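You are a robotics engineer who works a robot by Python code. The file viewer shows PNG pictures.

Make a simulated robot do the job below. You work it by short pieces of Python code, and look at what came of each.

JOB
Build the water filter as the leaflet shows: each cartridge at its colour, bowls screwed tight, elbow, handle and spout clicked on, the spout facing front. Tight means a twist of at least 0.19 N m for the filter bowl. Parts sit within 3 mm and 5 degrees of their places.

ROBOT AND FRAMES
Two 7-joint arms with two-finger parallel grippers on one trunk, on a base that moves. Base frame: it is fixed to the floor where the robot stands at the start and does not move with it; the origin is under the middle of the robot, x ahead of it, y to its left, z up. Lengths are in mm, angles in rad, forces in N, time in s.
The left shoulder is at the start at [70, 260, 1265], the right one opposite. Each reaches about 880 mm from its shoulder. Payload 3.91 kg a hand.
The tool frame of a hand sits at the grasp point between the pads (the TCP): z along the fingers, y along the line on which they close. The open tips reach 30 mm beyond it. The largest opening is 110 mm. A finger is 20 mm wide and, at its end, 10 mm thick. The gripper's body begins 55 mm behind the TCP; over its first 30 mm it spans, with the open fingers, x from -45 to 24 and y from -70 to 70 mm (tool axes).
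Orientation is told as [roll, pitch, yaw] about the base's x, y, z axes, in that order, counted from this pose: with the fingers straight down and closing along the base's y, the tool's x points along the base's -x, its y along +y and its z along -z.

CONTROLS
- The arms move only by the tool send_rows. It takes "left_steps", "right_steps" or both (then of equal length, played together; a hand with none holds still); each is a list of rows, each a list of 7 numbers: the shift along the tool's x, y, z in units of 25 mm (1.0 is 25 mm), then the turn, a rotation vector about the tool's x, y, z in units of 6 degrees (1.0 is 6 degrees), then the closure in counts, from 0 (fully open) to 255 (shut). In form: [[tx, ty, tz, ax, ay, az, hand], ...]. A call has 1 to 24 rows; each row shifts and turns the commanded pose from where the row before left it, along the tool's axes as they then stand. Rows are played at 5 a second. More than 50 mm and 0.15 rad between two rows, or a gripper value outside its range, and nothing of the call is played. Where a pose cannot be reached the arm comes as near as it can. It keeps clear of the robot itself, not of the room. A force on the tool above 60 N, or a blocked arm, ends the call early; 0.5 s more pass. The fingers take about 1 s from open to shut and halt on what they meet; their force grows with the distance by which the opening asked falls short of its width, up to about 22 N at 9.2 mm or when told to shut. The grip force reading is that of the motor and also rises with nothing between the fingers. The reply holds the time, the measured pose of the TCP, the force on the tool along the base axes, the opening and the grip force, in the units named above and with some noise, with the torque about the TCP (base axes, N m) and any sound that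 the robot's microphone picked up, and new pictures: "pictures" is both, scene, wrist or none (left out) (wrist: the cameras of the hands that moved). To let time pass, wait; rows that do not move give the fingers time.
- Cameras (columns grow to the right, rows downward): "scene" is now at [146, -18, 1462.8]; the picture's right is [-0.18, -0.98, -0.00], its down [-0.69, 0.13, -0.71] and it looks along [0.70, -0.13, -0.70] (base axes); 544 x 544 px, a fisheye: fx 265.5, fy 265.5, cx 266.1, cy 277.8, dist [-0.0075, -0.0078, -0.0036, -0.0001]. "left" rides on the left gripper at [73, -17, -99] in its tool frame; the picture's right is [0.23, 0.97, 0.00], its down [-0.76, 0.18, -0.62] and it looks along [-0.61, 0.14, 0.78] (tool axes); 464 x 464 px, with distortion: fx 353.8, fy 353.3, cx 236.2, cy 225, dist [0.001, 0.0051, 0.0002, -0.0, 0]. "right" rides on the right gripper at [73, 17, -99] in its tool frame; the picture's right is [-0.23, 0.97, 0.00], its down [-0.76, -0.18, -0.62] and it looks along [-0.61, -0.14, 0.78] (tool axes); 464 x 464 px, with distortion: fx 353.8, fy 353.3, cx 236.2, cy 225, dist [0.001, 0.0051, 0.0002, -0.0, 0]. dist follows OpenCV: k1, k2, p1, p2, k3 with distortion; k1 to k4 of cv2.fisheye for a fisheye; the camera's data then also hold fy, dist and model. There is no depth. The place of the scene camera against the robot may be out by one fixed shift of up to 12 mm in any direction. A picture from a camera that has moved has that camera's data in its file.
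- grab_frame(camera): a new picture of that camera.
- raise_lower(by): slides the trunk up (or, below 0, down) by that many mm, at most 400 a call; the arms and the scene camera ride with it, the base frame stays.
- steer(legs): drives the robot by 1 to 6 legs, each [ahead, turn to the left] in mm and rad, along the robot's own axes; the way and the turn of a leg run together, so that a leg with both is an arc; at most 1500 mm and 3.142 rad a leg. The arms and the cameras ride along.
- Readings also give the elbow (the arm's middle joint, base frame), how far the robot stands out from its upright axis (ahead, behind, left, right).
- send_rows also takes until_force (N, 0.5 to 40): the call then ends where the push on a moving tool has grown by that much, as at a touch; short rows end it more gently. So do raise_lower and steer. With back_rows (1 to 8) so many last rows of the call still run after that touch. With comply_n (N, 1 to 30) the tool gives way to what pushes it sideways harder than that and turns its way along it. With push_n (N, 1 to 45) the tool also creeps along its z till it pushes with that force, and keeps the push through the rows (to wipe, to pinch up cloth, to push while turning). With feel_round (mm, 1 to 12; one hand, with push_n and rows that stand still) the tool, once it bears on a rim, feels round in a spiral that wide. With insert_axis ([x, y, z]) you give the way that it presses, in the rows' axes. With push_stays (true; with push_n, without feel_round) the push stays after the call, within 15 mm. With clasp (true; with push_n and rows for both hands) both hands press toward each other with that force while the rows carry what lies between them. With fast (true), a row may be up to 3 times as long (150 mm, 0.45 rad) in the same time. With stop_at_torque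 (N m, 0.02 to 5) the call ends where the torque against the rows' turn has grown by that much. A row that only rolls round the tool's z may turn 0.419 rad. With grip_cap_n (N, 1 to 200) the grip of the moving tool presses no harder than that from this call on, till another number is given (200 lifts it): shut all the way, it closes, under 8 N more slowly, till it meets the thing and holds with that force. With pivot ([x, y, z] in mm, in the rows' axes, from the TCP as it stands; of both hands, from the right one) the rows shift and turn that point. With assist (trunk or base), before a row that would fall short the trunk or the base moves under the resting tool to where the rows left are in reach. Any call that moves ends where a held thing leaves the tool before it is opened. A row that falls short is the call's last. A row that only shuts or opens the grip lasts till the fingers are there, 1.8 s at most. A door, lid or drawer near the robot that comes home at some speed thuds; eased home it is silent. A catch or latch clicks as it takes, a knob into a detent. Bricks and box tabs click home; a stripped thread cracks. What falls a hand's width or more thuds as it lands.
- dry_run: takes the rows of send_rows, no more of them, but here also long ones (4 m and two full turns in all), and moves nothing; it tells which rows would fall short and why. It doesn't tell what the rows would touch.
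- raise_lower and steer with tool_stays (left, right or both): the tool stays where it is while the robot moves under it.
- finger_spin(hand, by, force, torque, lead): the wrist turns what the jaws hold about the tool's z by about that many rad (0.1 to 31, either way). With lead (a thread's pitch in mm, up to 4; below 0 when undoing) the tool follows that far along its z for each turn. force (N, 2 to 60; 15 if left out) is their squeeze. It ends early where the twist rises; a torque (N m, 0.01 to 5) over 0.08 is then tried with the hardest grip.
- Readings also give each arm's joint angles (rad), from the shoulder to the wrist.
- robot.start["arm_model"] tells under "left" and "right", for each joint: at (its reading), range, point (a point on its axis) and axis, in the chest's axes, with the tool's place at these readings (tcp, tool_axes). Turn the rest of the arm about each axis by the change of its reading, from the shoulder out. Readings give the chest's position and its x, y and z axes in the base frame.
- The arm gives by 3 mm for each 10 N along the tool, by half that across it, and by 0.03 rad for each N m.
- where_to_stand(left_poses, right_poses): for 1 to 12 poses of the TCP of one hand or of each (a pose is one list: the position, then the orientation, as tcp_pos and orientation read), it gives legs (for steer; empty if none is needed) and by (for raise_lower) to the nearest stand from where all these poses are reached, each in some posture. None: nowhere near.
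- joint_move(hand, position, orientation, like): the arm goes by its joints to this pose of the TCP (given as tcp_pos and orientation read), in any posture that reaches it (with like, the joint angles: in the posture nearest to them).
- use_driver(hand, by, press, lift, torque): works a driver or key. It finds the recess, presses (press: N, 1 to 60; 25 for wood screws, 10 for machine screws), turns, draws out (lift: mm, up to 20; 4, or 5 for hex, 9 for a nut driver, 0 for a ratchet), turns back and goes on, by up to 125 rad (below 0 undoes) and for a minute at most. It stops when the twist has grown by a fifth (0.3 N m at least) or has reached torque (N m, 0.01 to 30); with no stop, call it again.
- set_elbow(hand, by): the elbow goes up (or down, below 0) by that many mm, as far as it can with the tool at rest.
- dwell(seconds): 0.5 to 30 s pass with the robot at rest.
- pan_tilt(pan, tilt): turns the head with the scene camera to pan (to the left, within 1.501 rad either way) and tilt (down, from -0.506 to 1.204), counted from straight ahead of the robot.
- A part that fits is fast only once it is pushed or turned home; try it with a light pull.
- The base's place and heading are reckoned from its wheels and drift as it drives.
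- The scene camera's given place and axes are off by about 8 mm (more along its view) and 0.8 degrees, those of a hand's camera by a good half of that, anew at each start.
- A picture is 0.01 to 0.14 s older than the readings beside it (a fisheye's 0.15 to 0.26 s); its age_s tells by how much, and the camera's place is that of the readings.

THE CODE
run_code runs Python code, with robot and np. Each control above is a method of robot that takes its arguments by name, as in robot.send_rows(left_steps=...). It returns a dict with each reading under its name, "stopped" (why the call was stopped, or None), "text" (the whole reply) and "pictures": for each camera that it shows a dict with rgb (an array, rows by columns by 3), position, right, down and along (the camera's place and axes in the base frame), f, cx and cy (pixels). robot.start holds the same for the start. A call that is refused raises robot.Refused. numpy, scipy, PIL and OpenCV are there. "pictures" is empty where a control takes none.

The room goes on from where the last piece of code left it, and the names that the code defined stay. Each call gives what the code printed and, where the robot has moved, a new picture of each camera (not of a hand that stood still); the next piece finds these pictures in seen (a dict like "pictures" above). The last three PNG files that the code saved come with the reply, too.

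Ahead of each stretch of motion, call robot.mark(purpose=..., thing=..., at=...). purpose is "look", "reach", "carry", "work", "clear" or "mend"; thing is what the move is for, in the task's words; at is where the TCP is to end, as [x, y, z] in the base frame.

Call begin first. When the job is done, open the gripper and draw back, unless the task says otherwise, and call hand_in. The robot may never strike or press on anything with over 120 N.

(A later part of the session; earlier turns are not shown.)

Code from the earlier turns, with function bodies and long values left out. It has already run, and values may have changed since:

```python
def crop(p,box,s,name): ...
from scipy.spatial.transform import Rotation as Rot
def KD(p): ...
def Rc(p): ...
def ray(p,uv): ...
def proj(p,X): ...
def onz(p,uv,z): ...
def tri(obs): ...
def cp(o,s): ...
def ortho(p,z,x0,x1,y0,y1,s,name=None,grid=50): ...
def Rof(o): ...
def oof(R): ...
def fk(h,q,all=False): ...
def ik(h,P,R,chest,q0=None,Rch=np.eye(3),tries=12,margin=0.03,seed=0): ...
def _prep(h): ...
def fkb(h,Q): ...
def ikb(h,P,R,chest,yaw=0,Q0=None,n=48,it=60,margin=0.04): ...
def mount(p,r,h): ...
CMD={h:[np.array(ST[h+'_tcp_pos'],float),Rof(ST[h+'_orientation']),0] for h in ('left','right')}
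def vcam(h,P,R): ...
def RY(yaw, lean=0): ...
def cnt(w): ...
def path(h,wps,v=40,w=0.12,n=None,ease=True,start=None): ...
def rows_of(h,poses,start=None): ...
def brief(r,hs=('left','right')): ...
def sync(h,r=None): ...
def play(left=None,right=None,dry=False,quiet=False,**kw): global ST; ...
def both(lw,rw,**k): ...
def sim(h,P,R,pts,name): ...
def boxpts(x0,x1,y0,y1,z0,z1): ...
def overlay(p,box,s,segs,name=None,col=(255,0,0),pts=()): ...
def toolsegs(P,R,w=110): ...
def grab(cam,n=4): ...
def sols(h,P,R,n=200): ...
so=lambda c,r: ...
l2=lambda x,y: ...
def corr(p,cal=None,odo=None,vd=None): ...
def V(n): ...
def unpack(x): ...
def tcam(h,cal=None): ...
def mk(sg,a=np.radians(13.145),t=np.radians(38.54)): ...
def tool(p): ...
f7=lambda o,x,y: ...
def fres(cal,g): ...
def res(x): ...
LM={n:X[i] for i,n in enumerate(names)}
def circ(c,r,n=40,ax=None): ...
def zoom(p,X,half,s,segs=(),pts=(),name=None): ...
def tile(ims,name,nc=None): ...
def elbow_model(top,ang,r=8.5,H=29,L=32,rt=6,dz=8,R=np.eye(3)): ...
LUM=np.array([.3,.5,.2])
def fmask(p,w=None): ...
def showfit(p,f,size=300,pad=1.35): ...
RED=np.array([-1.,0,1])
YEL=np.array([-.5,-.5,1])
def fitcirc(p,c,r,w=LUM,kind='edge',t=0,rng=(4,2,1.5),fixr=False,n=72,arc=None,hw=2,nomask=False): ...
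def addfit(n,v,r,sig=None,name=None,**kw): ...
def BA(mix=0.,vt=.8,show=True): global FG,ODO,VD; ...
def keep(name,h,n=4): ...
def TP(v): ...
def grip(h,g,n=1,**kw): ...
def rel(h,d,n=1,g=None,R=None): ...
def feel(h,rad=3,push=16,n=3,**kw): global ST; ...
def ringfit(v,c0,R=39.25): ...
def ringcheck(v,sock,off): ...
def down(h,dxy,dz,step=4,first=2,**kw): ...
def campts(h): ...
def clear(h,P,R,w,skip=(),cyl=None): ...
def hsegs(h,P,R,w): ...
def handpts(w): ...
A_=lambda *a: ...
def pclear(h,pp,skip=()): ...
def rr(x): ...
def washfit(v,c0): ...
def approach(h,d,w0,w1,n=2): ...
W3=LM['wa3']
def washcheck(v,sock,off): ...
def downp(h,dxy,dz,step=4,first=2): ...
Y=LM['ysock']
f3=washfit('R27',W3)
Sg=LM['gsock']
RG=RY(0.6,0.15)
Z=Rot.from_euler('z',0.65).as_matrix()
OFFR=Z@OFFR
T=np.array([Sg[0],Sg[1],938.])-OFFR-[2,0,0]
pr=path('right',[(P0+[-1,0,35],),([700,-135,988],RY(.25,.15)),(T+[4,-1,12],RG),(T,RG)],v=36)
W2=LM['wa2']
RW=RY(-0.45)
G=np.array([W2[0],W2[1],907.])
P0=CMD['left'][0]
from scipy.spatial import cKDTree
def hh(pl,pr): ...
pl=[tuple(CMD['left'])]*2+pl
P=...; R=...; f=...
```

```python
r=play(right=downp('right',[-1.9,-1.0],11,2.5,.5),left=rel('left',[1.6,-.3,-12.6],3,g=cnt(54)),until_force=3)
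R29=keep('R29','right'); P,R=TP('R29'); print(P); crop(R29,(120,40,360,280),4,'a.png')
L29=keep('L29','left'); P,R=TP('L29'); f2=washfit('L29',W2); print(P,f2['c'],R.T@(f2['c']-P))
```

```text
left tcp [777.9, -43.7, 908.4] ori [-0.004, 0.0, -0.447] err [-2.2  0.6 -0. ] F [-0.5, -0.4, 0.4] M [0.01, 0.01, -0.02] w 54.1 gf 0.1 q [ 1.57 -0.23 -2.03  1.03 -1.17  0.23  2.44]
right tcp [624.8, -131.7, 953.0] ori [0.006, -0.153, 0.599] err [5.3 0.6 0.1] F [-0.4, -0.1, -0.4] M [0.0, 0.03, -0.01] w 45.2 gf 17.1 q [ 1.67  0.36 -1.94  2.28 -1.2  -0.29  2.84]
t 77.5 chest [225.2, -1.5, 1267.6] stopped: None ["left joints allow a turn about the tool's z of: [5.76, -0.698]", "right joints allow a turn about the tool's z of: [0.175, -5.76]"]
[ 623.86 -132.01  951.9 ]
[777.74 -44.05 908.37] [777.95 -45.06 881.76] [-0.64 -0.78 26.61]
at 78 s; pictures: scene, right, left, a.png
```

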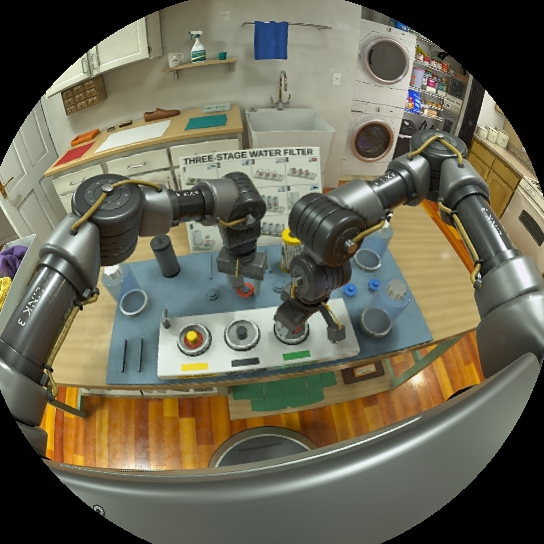

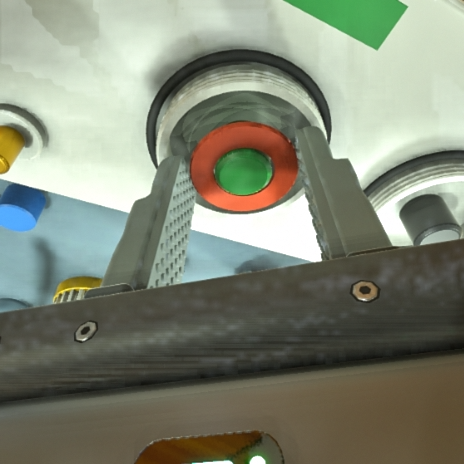

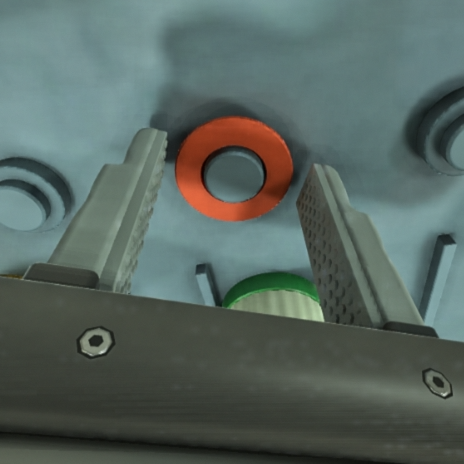

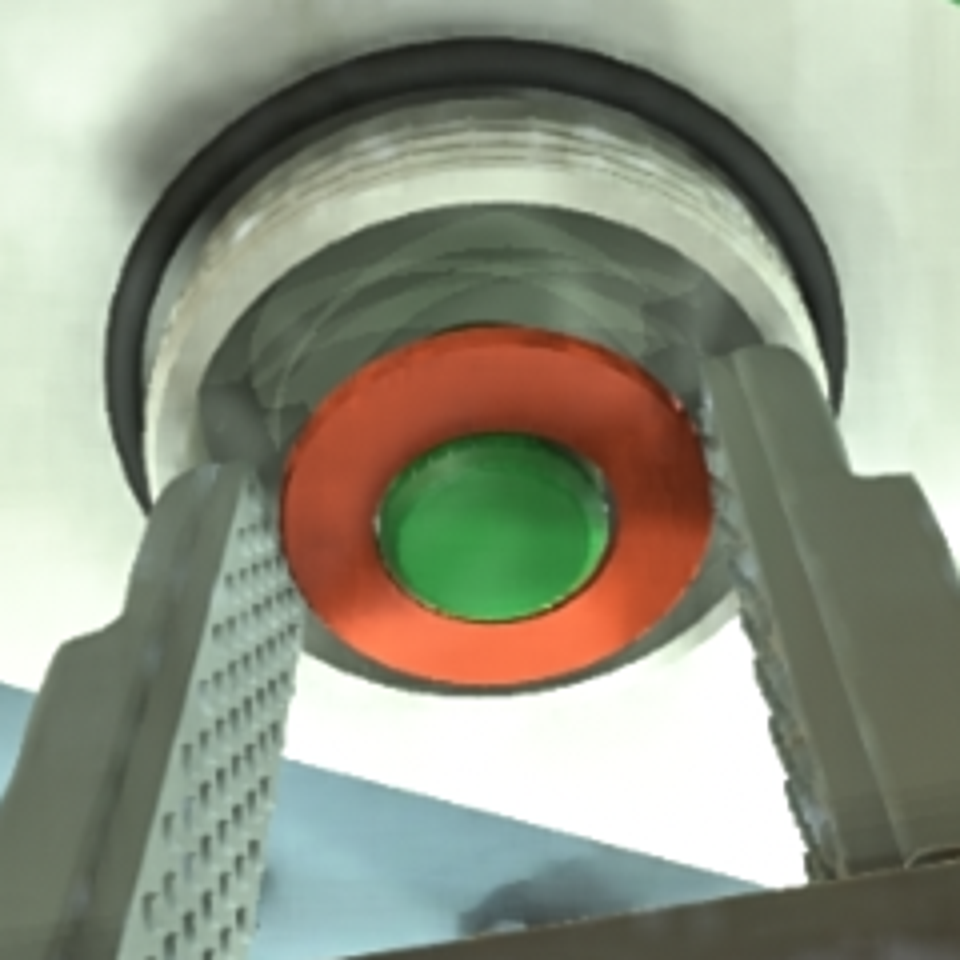

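```python
robot.mark(purpose='clear',thing='red washer',at=list(CMD['right'][0]))
r=play(right=rel('right',[0,0,-1.5])*2+rel('right',[0,0,-1.5],1,g=cnt(54))*4,left=rel('left',[0,-.5,-.8],1,g=cnt(50))+rel('left',[0,-.5,-.8],1,g=cnt(37))*5)
R30=keep('R30','right'); Y=LM['gsock']
f=fitcirc(V('R30'),[Y[0],Y[1],907.5],22.7,w=RED,t=2,rng=(8,3,2)); print(f['c'],f['r'],f['n'],f['rms'])
_=zoom(V('R30'),Y,110,4,[f['curve']],name='a.png')
L30=keep('L30','left'); P,R=TP('L30'); f2=washfit('L30',W2); print(P,f2['c'],f2['r'],R.T@(f2['c']-P)); OFF=f2['c']-P
# cartridge geometry
K=LM['ktop']; Gt=LM['gtop']; Yt=LM['ytop']
cm=lambda c:[circ(c,27.5),circ(c,12.7),circ([c[0],c[1],870],27.5)]
tile([zoom(V('L1'),K-[0,0,50],75,5,cm(K)),zoom(V('L2'),Gt+[0,-70,0],110,3.4,cm(Gt)+cm(Yt)),zoom(V('R2'),[Yt[0],Yt[1],930],50,7.5,cm(Yt)),zoom(V('S1'),Gt+[0,-70,-60],50,7.5,cm(Gt)+cm(Yt))],'b.png',2)
```

```text
left tcp [778.5, -43.3, 907.9] ori [-0.004, 0.0, -0.447] err [-1.6  1.5  0.3] F [0.9, 0.2, 1.3] M [-0.05, 0.04, -0.02] w 42.0 gf 10.8 q [ 1.56 -0.24 -2.04  1.01 -1.16  0.23  2.43]
right tcp [624.2, -132.3, 949.7] ori [0.005, -0.153, 0.6] err [ 4.7 -0.  -1.7] F [0.2, 0.1, 0.4] M [0.0, 0.03, -0.01] w 54.0 gf 0.1 q [ 1.67  0.35 -1.97  2.27 -1.18 -0.3   2.84]
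t 79.2 chest [225.7, 0.4, 1270.7] stopped: None ["left joints allow a turn about the tool's z of: [5.76, -0.698]", "right joints allow a turn about the tool's z of: [0.175, -5.76]"]
[ 628.56 -127.77  907.5 ] 22.725619112670092 58 0.21132874562043158
[779.15 -43.66 907.69] [779.83 -44.38 881.76] 22.753107828822873 [-0.95 -0.3  25.93]
at 79 s; pictures: scene, right, left, a.png, b.png
```

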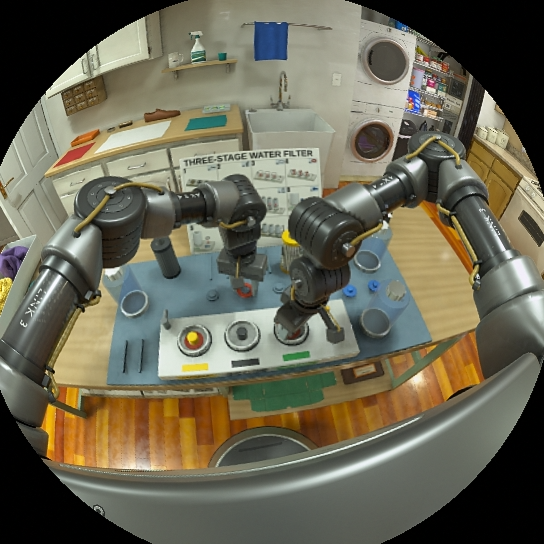

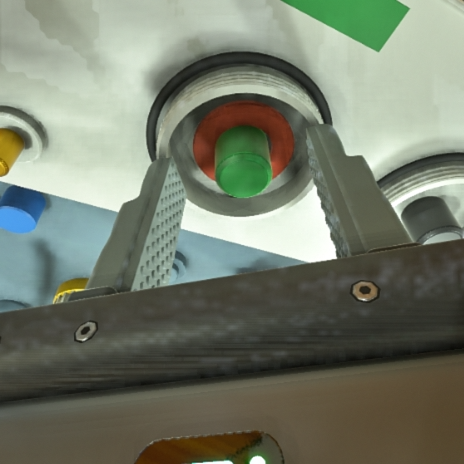

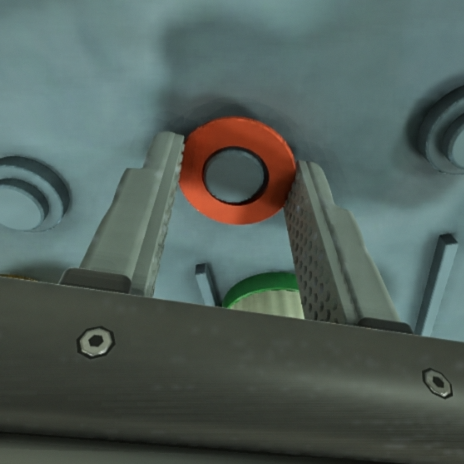

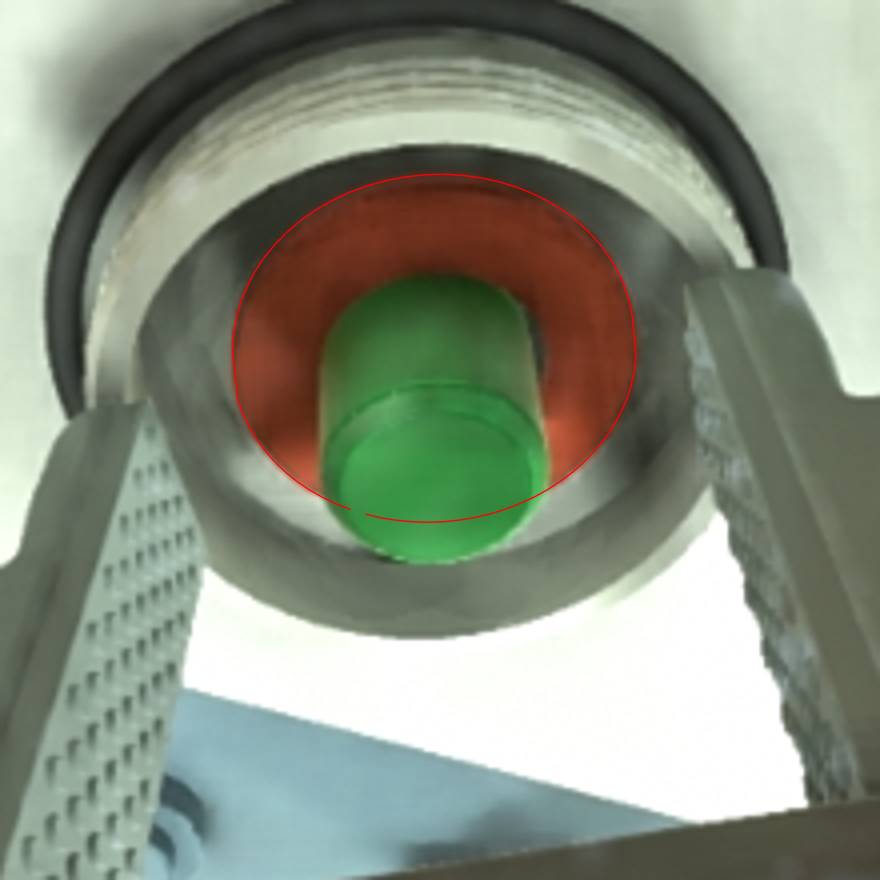

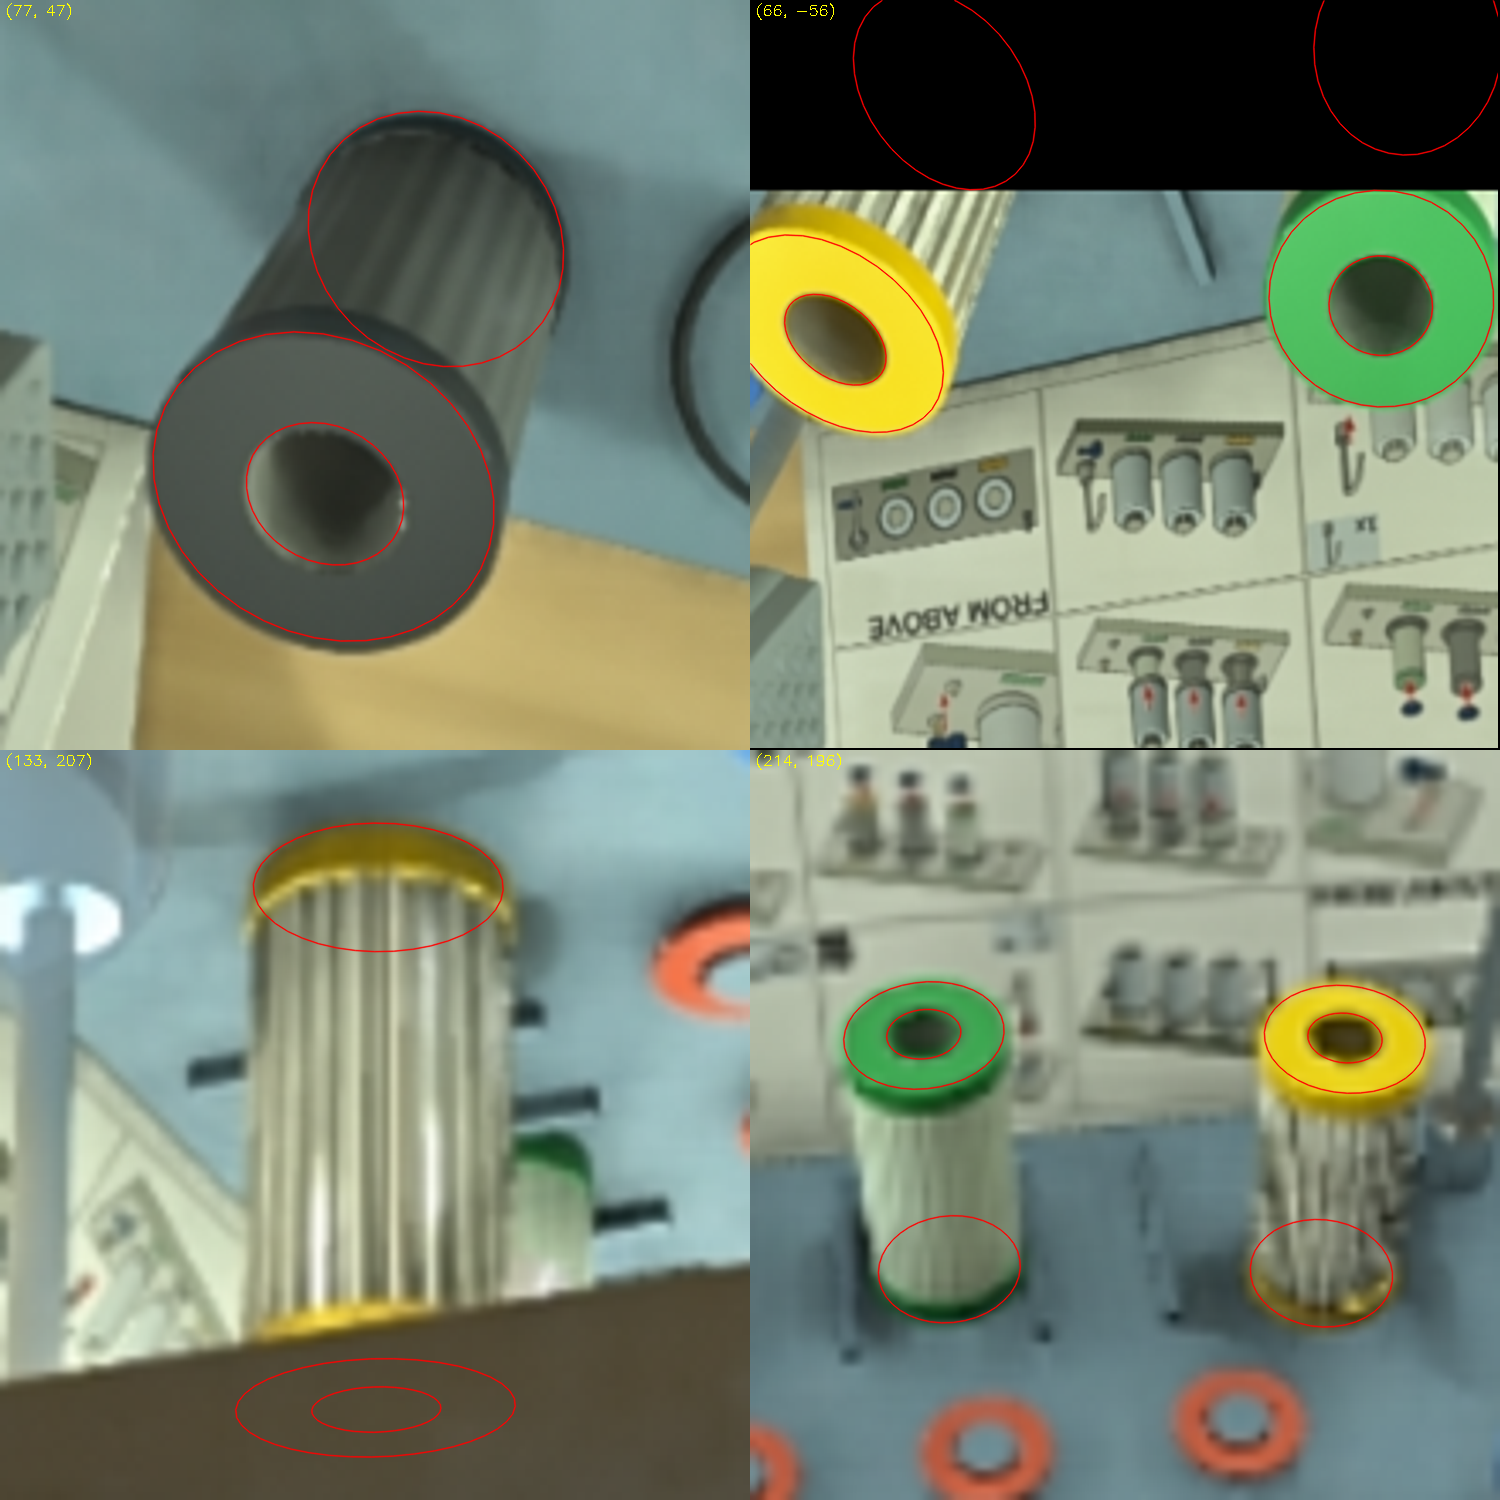

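```python
Yt=LM['ytop']
for y in range(30,150,15): print(y,clear('right',Yt+[0,0,3],RY(np.radians(y)),76,skip=('yellow',)))
RYc=RY(np.pi/2); GY=Yt+[0,0,3]; P0=CMD['right'][0]
pr=path('right',[(P0+[3,-2,45],),([720,-175,1075],RY(1.1,.07),cnt(76)),(GY+[-12,0,85],RYc),(GY+[-3,0,45],RYc)],v=42)
Sk=LM['ksock']; RK=RY(-1.2); OFF2=Rot.from_euler('z',-.75).as_matrix()@OFF; T=np.array([Sk[0],Sk[1],938.])-OFF2; P0=CMD['left'][0]
pl=[tuple(CMD['left'])]*3+path('left',[(P0+[-1,1,35],),([745,10,985],RY(-.7)),([680,10,988],RY(-1.05)),(T+[4,2,12],RK),(T,RK)],v=32)
print(pclear('left',pl),pclear('right',pr),len(pl),len(pr),hh(pl,pr))
```

```text
30 [(-1, 'spout2'), (1, 'spout1'), (17, 'spout0')]
45 [(7, 'spout1'), (8, 'spout2'), (17, 'spout0')]
60 [(20, 'spout1'), (20, 'spout2'), (26, 'spout0')]
75 [(30, 'spout1'), (30, 'spout2'), (36, 'spout0')]
90 [(33, 'spout2'), (33, 'spout3'), (35, 'spout1')]
105 [(23, 'spout2'), (23, 'spout3'), (30, 'spout4')]
120 [(11, 'spout2'), (11, 'spout3'), (23, 'spout4')]
135 [(3, 'spout2'), (5, 'spout3'), (22, 'spout4')]
(16, 'green', [780.0, -45.0, 908.0]) (19, 'yellow', [842.0, -184.0, 1039.0]) 13 12 56
at 79 s; pictures: none, as the robot has not moved
```

```python
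print(robot.dry_run(left_steps=rows_of('left',pl),right_steps=rows_of('right',pr+[pr[-1]]*(len(pl)-len(pr))))['text'])
robot.mark(purpose='carry',thing='red washer',at=list(T-[0,0,11]))
r=play(left=pl,right=pr)
L31=keep('L31','left'); f,s=washcheck('L31','ksock',OFF2)
def cartfit(v,c0,w=LUM):
    p=V(v); return fitcirc(p,c0,12.8,w=w,rng=(10,4,2))
R31=keep('R31','right'); P,R=TP('R31'); fy=cartfit('R31',Yt); print(P,fy['c'],fy['r'],fy['n'],fy['rms'],Yt)
_=zoom(V('R31'),Yt,130,3.5,[fy['curve'],circ(fy['c'],28.5)],name='b.png')
```

```text
every row is in reach
left tcp [633.0, -15.1, 961.8] ori [-0.005, 0.002, -1.197] err [-2.  -0.7 -2.1] F [-0.2, 0.2, -0.1] M [0.01, 0.01, -0.02] w 42.0 gf 10.9 q [ 1.72 -0.08 -1.91  1.85 -1.19  0.06  2.28]
right tcp [844.2, -183.7, 1039.3] ori [-0.004, 0.0, 1.568] err [ 2.5 -0.1 -0.1] F [-0.5, -0.4, -0.7] M [0.02, 0.0, 0.01] w 75.3 gf 0.0 q [ 1.9   0.23 -2.16  1.32 -1.15  0.43  1.09]
t 82.5 chest [225.3, -1.3, 1265.7] stopped: None ["left joints allow a turn about the tool's z of: [5.411, -0.698]", "right joints allow a turn about the tool's z of: [2.094, -4.189]"]
TCP [632.7  -14.58 962.53] washer [632.36 -15.29 936.61] 22.87 34 0.27 in hand [ -0.34  -0.71 -25.93] | socket [635.69 -17.   920.19] 32.75 25 0.46 model [635.01 -15.42 920.19]
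washer - socket [-3.33  1.71 16.41]
[ 843.81 -182.91 1038.79] [ 844.11 -185.42  991.44] 12.95146224396416 72 0.0742643471501282 [ 844.65 -183.57  991.44]
at 82 s; pictures: scene, right, left, a.png, b.png
```

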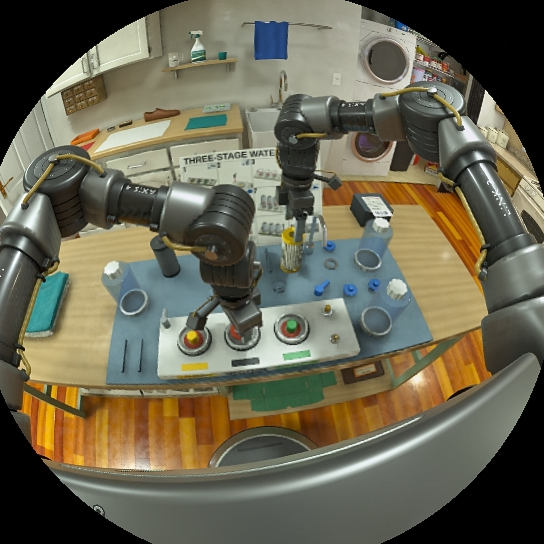

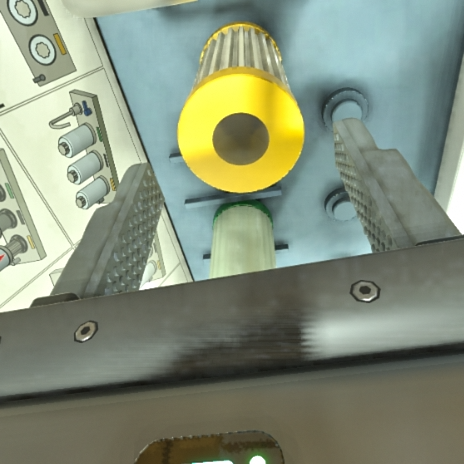

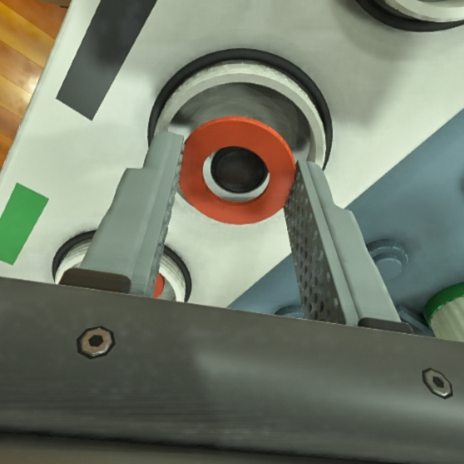

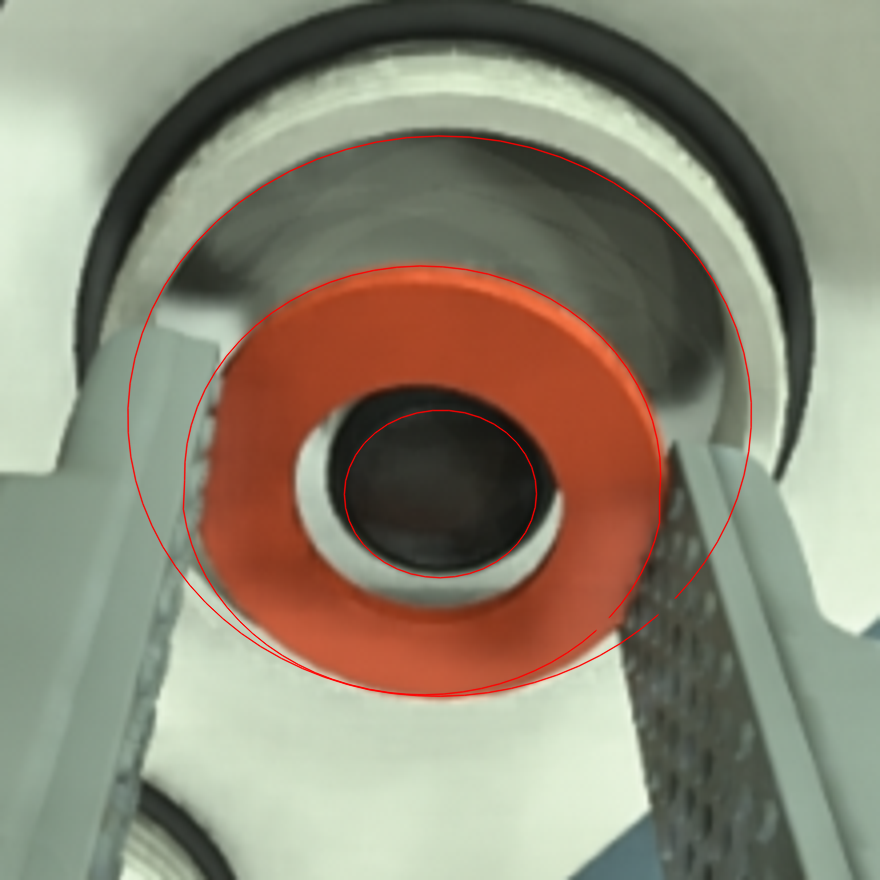

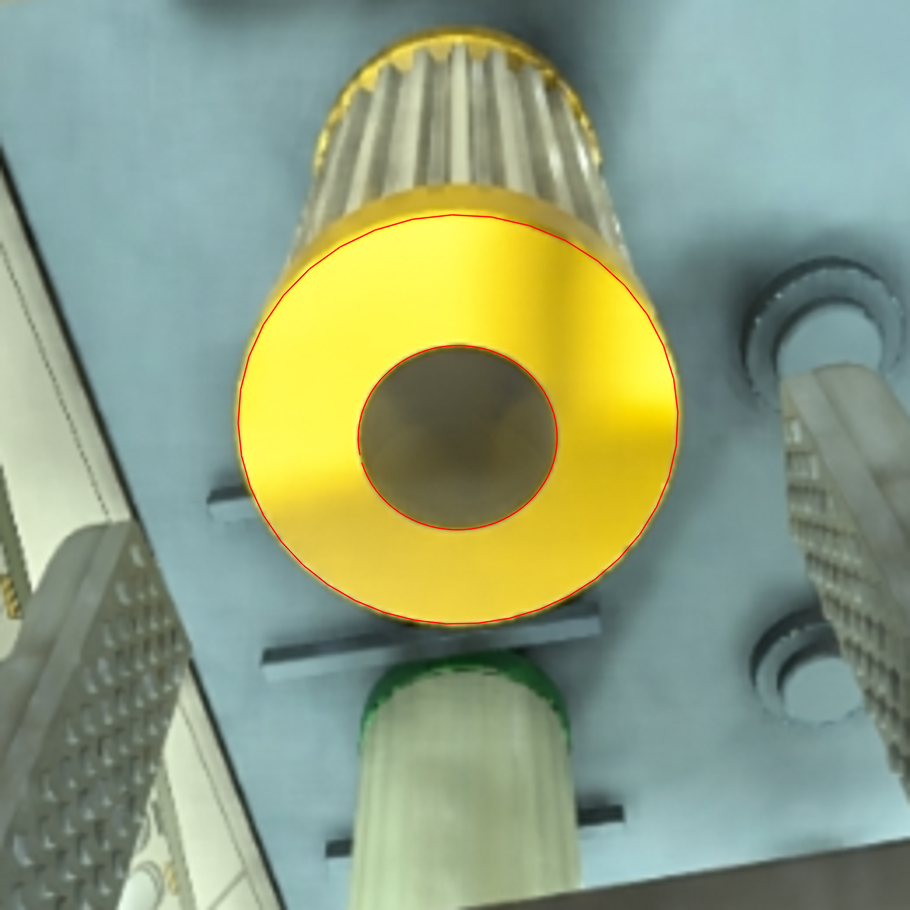

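```python
r=play(left=downp('left',[2.6,-.5],11.3,2.5,.3),until_force=3)
L32=keep('L32','left'); P,R=TP('L32'); print(P); crop(L32,(120,40,360,280),4,'a.png')
```

```text
left tcp [638.0, -14.8, 956.9] ori [-0.005, 0.004, -1.197] err [0.4 0.1 4.3] F [-1.0, 0.2, -0.3] M [0.01, 0.03, 0.02] w 42.0 gf 10.3 q [ 1.71 -0.08 -1.92  1.83 -1.19  0.06  2.26]
t 84.1 chest [225.3, -1.3, 1265.6] stopped: stopped in row 6 (left hand): the force on the tool changed by as much as was asked; the commanded pose now lies on the row's line, as far along as the tool got ["left joints allow a turn about the tool's z of: [5.411, -0.698]", "stopped in row 6 (left hand): the force on the tool changed by as much as was asked; the commanded pose now lies on the row's line, as far along as the tool got"]
[638.15 -15.25 957.41]
at 84 s; pictures: scene, left, a.png
```

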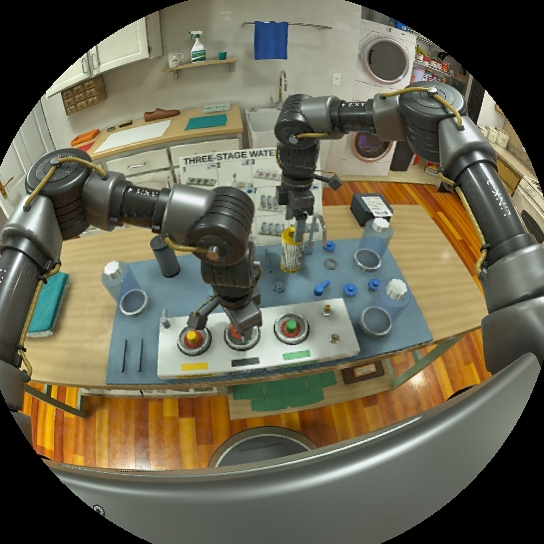

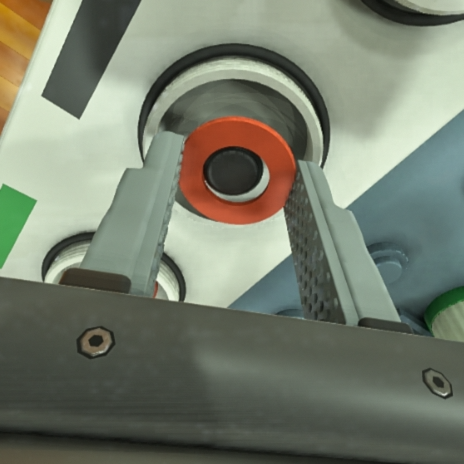

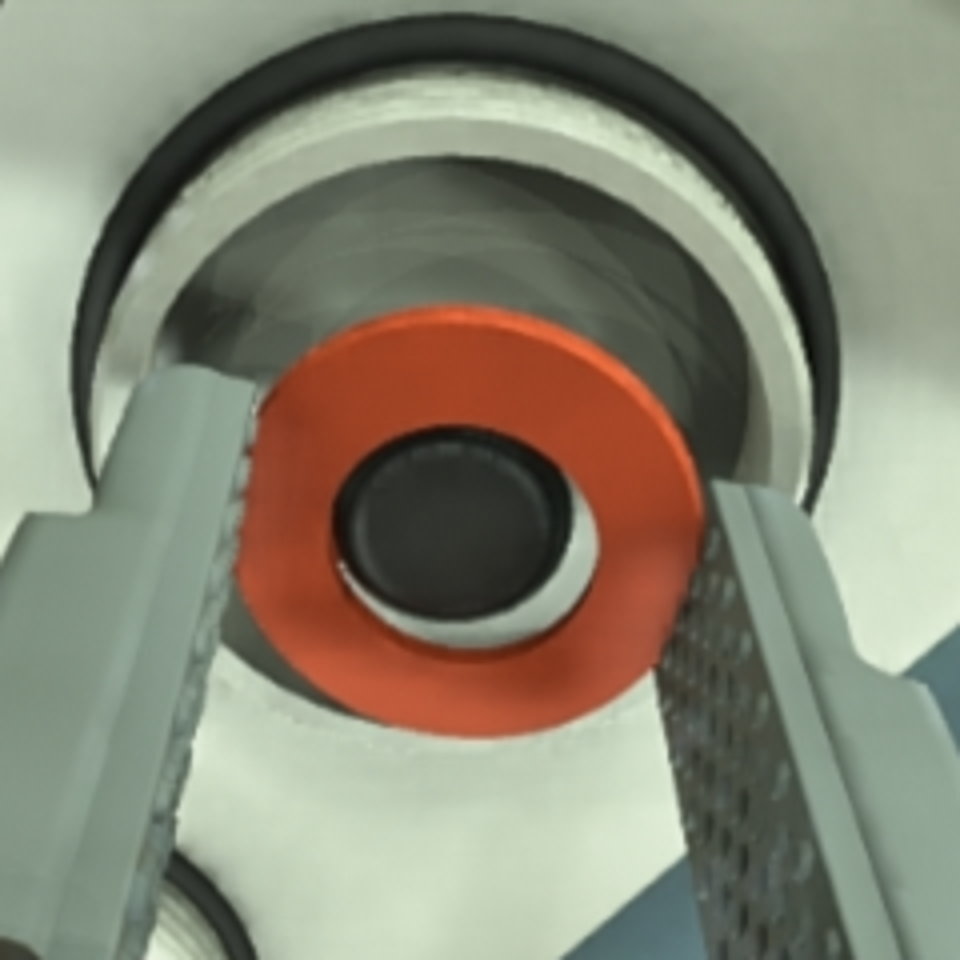

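```python
r=play(left=downp('left',[-1.2,.2],5.8,1.5,0),until_force=4)
L33=keep('L33','left'); P,R=TP('L33'); print(P); crop(L33,(120,40,360,280),4,'a.png')
```

```text
left tcp [635.5, -14.6, 950.9] ori [-0.004, 0.002, -1.195] err [-1.3  0.  -0.2] F [2.1, -0.8, 0.5] M [-0.03, -0.07, 0.02] w 42.0 gf 10.5 q [ 1.7  -0.08 -1.92  1.83 -1.19  0.04  2.26]
t 85.5 chest [225.4, -1.4, 1265.7] stopped: None ["left joints allow a turn about the tool's z of: [5.411, -0.698]"]
[634.99 -14.74 951.27]
at 86 s; pictures: scene, left, a.png
```

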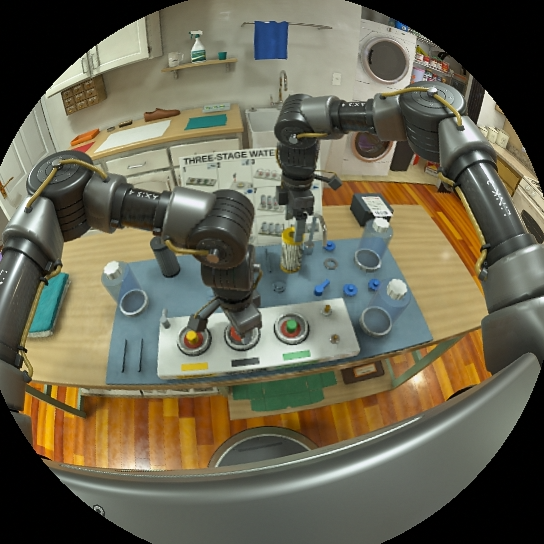

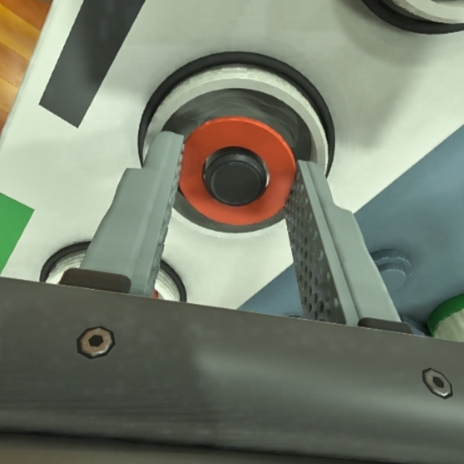

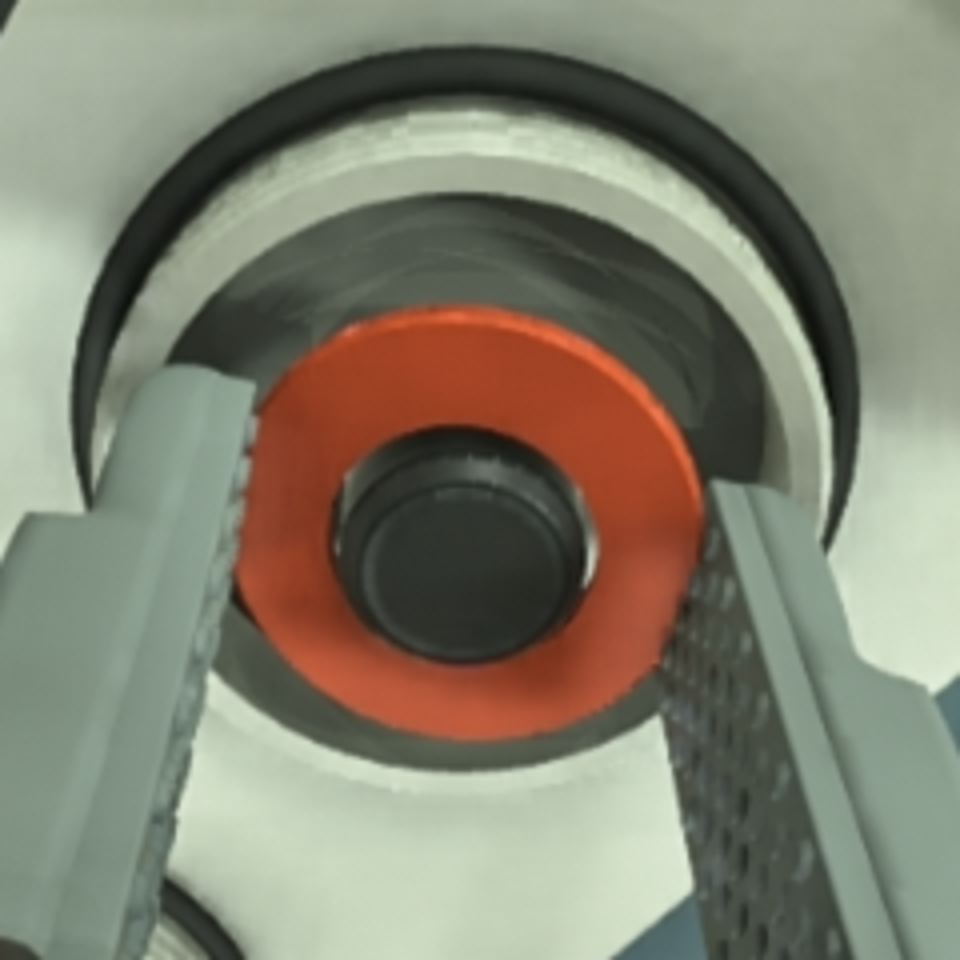

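```python
robot.mark(purpose='reach',thing='yellow cartridge',at=[844,-185,994])
r=play(left=rel('left',[0,0,0],1,g=cnt(54))*5,right=path('right',[(CMD['right'][0]+[0,-1.8,-22],),(CMD['right'][0]+[0,-1.8,-45],None,cnt(68))],v=16)+rel('right',[0,-1.8,-45],1,g=cnt(68)))
L34=keep('L34','left'); Y=LM['ksock']
f=fitcirc(V('L34'),[Y[0],Y[1],907.5],22.7,w=RED,t=2,rng=(8,3,2)); print(f['c'],f['r'],f['n'],f['rms'])
_=zoom(V('L34'),Y,110,4,[f['curve']],name='a.png')
R34=keep('R34','right'); P,R=TP('R34'); fy2=cartfit('R34',fy['c']); print(P,fy2['c'],fy2['r'],fy2['n'],fy2['rms'])
print(tri([(V('R31'),fy['uv']),(V('R34'),fy2['uv'])]))
```

```text
left tcp [633.9, -13.7, 950.6] ori [-0.005, 0.002, -1.197] err [-2.9  0.9 -0.5] F [0.0, 0.0, -0.7] M [-0.02, 0.02, 0.03] w 53.9 gf 0.1 q [ 1.7  -0.08 -1.92  1.83 -1.19  0.04  2.27]
right tcp [845.0, -184.7, 992.6] ori [-0.001, 0.002, 1.568] err [ 3.3  0.7 -1.8] F [0.6, -0.6, -0.5] M [0.02, 0.04, -0.03] w 68.1 gf 0.2 q [ 1.82  0.24 -2.17  1.31 -1.11  0.37  1.09]
t 86.7 chest [225.5, -1.2, 1265.7] stopped: None ["left joints allow a turn about the tool's z of: [5.411, -0.698]", "right joints allow a turn about the tool's z of: [2.094, -4.189]"]
[635.69 -14.3  907.5 ] 22.620178955480416 59 0.15021519065047514
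[ 843.64 -185.41  992.75] [ 843.87 -186.78  991.44] 12.817495671123535 72 0.06297280875467431
(array([ 844.82, -182.45,  985.13]), [0.0, 0.0])
at 87 s; pictures: scene, right, left, a.png
```

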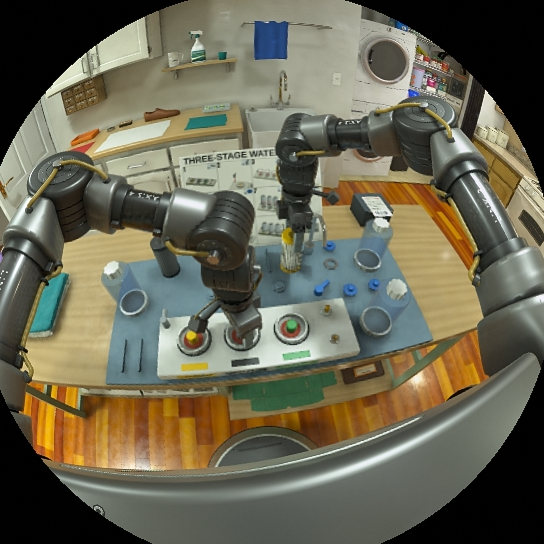

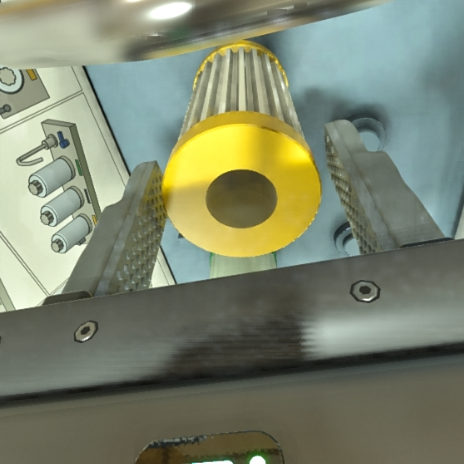

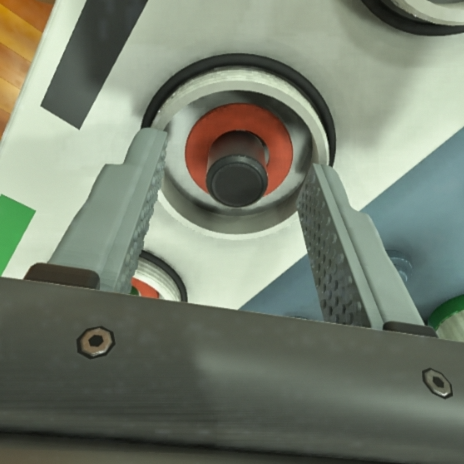

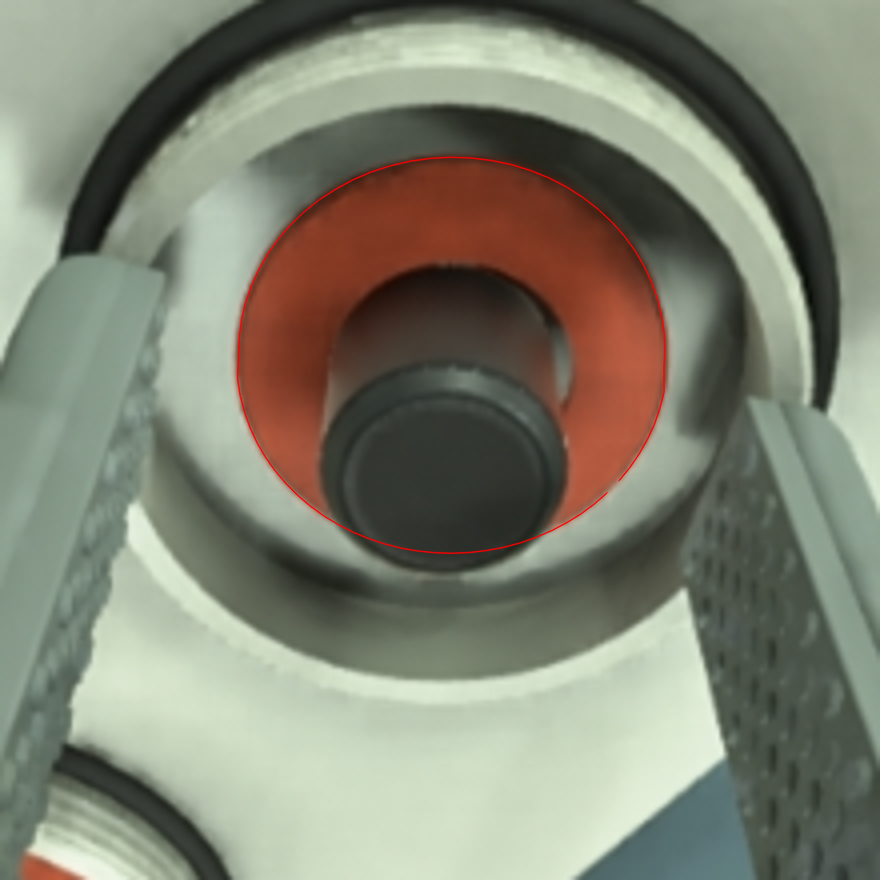

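```python
r=grip('right',cnt(44))
for n in('ytop','gtop','ktop'): LM[n][2]=990
def inhand(v,c0,H=120):
    "cartridge top in the tool frame, from the known bore radius"
    p=V(v); f=fitcirc(p,c0,13,rng=(10,4,2)); P,R=TP(v); print('top',f['c'],round(f['r'],2),f['n'],round(f['rms'],2),'tcp',P)
    return R.T@(f['c']-P),R.T@np.array([0,0,-H])
R35=keep('R35','right'); tY,aY=inhand('R35',[844,-185.7,990]); print(tY,aY)
Sy=LM['ysock']; T=np.array([Sy[0],Sy[1],937.])-RYc@(tY+aY)-[2,0,0]; P0=CMD['right'][0]
pr=path('right',[(P0+[-2,1,65],),([770,-140,1095],),([665,50,1090],),(T+[0,0,12],),(T,)],v=36)
Kt=LM['ktop']; RKc=RY(-np.pi/2); P0=CMD['left'][0]
pl=path('left',[(P0+[3,3,45],),([760,110,1070],RY(-1.4),cnt(76)),(Kt+[-15,0,85],RKc),(Kt+[-1,0,45],RKc)],v=44)
pr=[tuple(CMD['right'])]*4+pr
print(pclear('left',pl),pclear('right',pr,skip=('yellow',)),len(pl),len(pr),hh(pl,pr))
dr=robot.dry_run(left_steps=rows_of('left',pl+[pl[-1]]*(len(pr)-len(pl))),right_steps=rows_of('right',pr))['text']; print(dr)
```

```text
right tcp [843.4, -184.7, 994.8] ori [-0.001, 0.002, 1.568] err [1.7 0.7 0.4] F [0.2, 0.0, 0.5] M [0.0, 0.02, 0.0] w 56.6 gf 22.0 q [ 1.82  0.24 -2.17  1.3  -1.11  0.37  1.09]
t 87.5 chest [225.4, -1.3, 1265.7] stopped: None ["right joints allow a turn about the tool's z of: [2.094, -4.189]"]
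top [ 843.74 -183.96  990.  ] 13.23 72 0.06 tcp [ 843.62 -184.93  995.37]
[-0.98 -0.11  5.37] [ -0.26  -0.04 120.  ]
(16, 'black', [894.0, 163.0, 1035.0]) (31, 'spout2', [842.0, -185.0, 994.0]) 11 18 133
every row is in reach
at 88 s; pictures: scene, right
```

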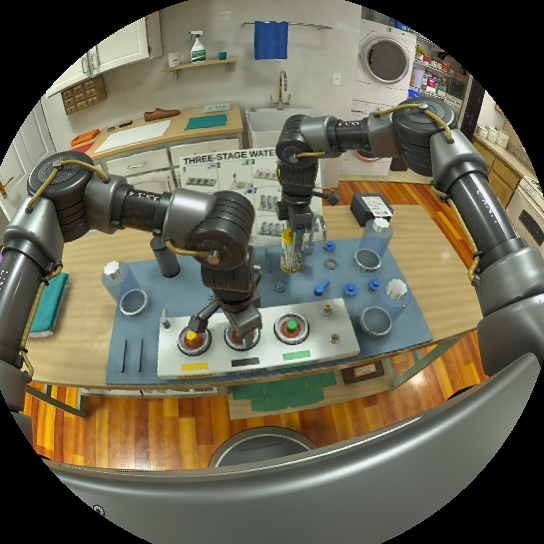

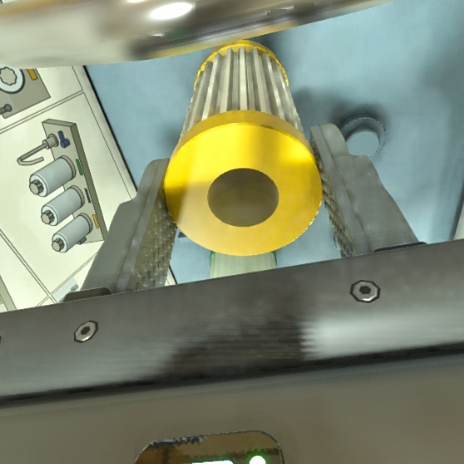

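```python
robot.mark(purpose='carry',thing='yellow cartridge',at=list(T-[0,0,29]))
r=play(left=pl,right=pr)
def cartcheck(v,sock,w,t0=3.5):
    p=V(v); P,R=TP(v); f=fitcirc(p,P+R@[0,0,t0],13,rng=(10,4,2)); top=p['position']+(f['c']-p['position'])*13/f['r']
    bot=top+R@[0,0,120]; print('top in tool',R.T@(top-P),'foot from top',bot)
    b=fitcirc(p,bot,28.5,w=w,rng=(5,3,2),fixr=True,n=180,arc=lambda D,f_:f_>.55); s=fitcirc(p,LM[sock],32,rng=(5,3,2),fixr=True,n=180,arc=lambda D,f_:f_>.3)
    print('foot seen',b['c'],b['n'],round(b['rms'],2),'socket seen',s['c'],s['n'],round(s['rms'],2),'model',LM[sock]); print('foot - socket',b['c']-s['c'],' by model',bot-LM[sock])
    _=overlay(p,(160,0,320,110),8,[b['curve'],s['curve']],'a.png'); return b,s
R36=keep('R36','right'); b,s=cartcheck('R36','ysock',YEL)
L36=keep('L36','left'); P,R=TP('L36'); fk_=fitcirc(V('L36'),Kt,28.5,t=8,rng=(8,4,2),arc=lambda D,f:f<.3); fk2=fitcirc(V('L36'),Kt,13,rng=(8,4,2)); print(P,fk_['c'],fk_['r'],fk_['n'],fk2['c'],fk2['r'],fk2['n'])
_=zoom(V('L36'),Kt,100,4,[fk_['curve'],fk2['curve']],name='b.png')
```

```text
left tcp [891.8, 164.0, 1037.8] ori [0.009, -0.003, -1.569] err [-2.2  0.6  2.8] F [0.2, 0.6, -0.6] M [-0.01, -0.01, -0.02] w 75.7 gf 0.1 q [ 1.85  0.07 -2.27  0.97 -1.13  0.6   0.94]
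right tcp [643.9, 97.6, 1057.8] ori [-0.001, 0.002, 1.568] err [ 4.5  2.7 -4.6] F [0.6, 0.2, -1.6] M [0.02, 0.0, -0.02] w 56.6 gf 22.0 q [ 1.93 -0.26 -1.81  1.61 -1.23  0.33  1.89]
t 91.8 chest [225.5, -0.3, 1267.5] stopped: None ["left joints allow a turn about the tool's z of: [4.189, -2.269]", "right joints allow a turn about the tool's z of: [1.047, -2.443]"]
top in tool [0.21 0.15 3.63] foot from top [643.4   96.97 934.57]
foot seen [643.65  97.   934.57] 57 0.28 socket seen [642.84  94.63 920.2 ] 72 0.06 model [641.59  96.18 920.2 ]
foot - socket [ 0.82  2.36 14.37]  by model [ 1.8   0.8  14.37]
[ 892.36  164.69 1037.96] [896.83 163.32 990.  ] 29.2782713200183 32 [896.52 163.63 990.  ] 12.457364765514518 58
at 92 s; pictures: scene, right, left, a.png, b.png
```

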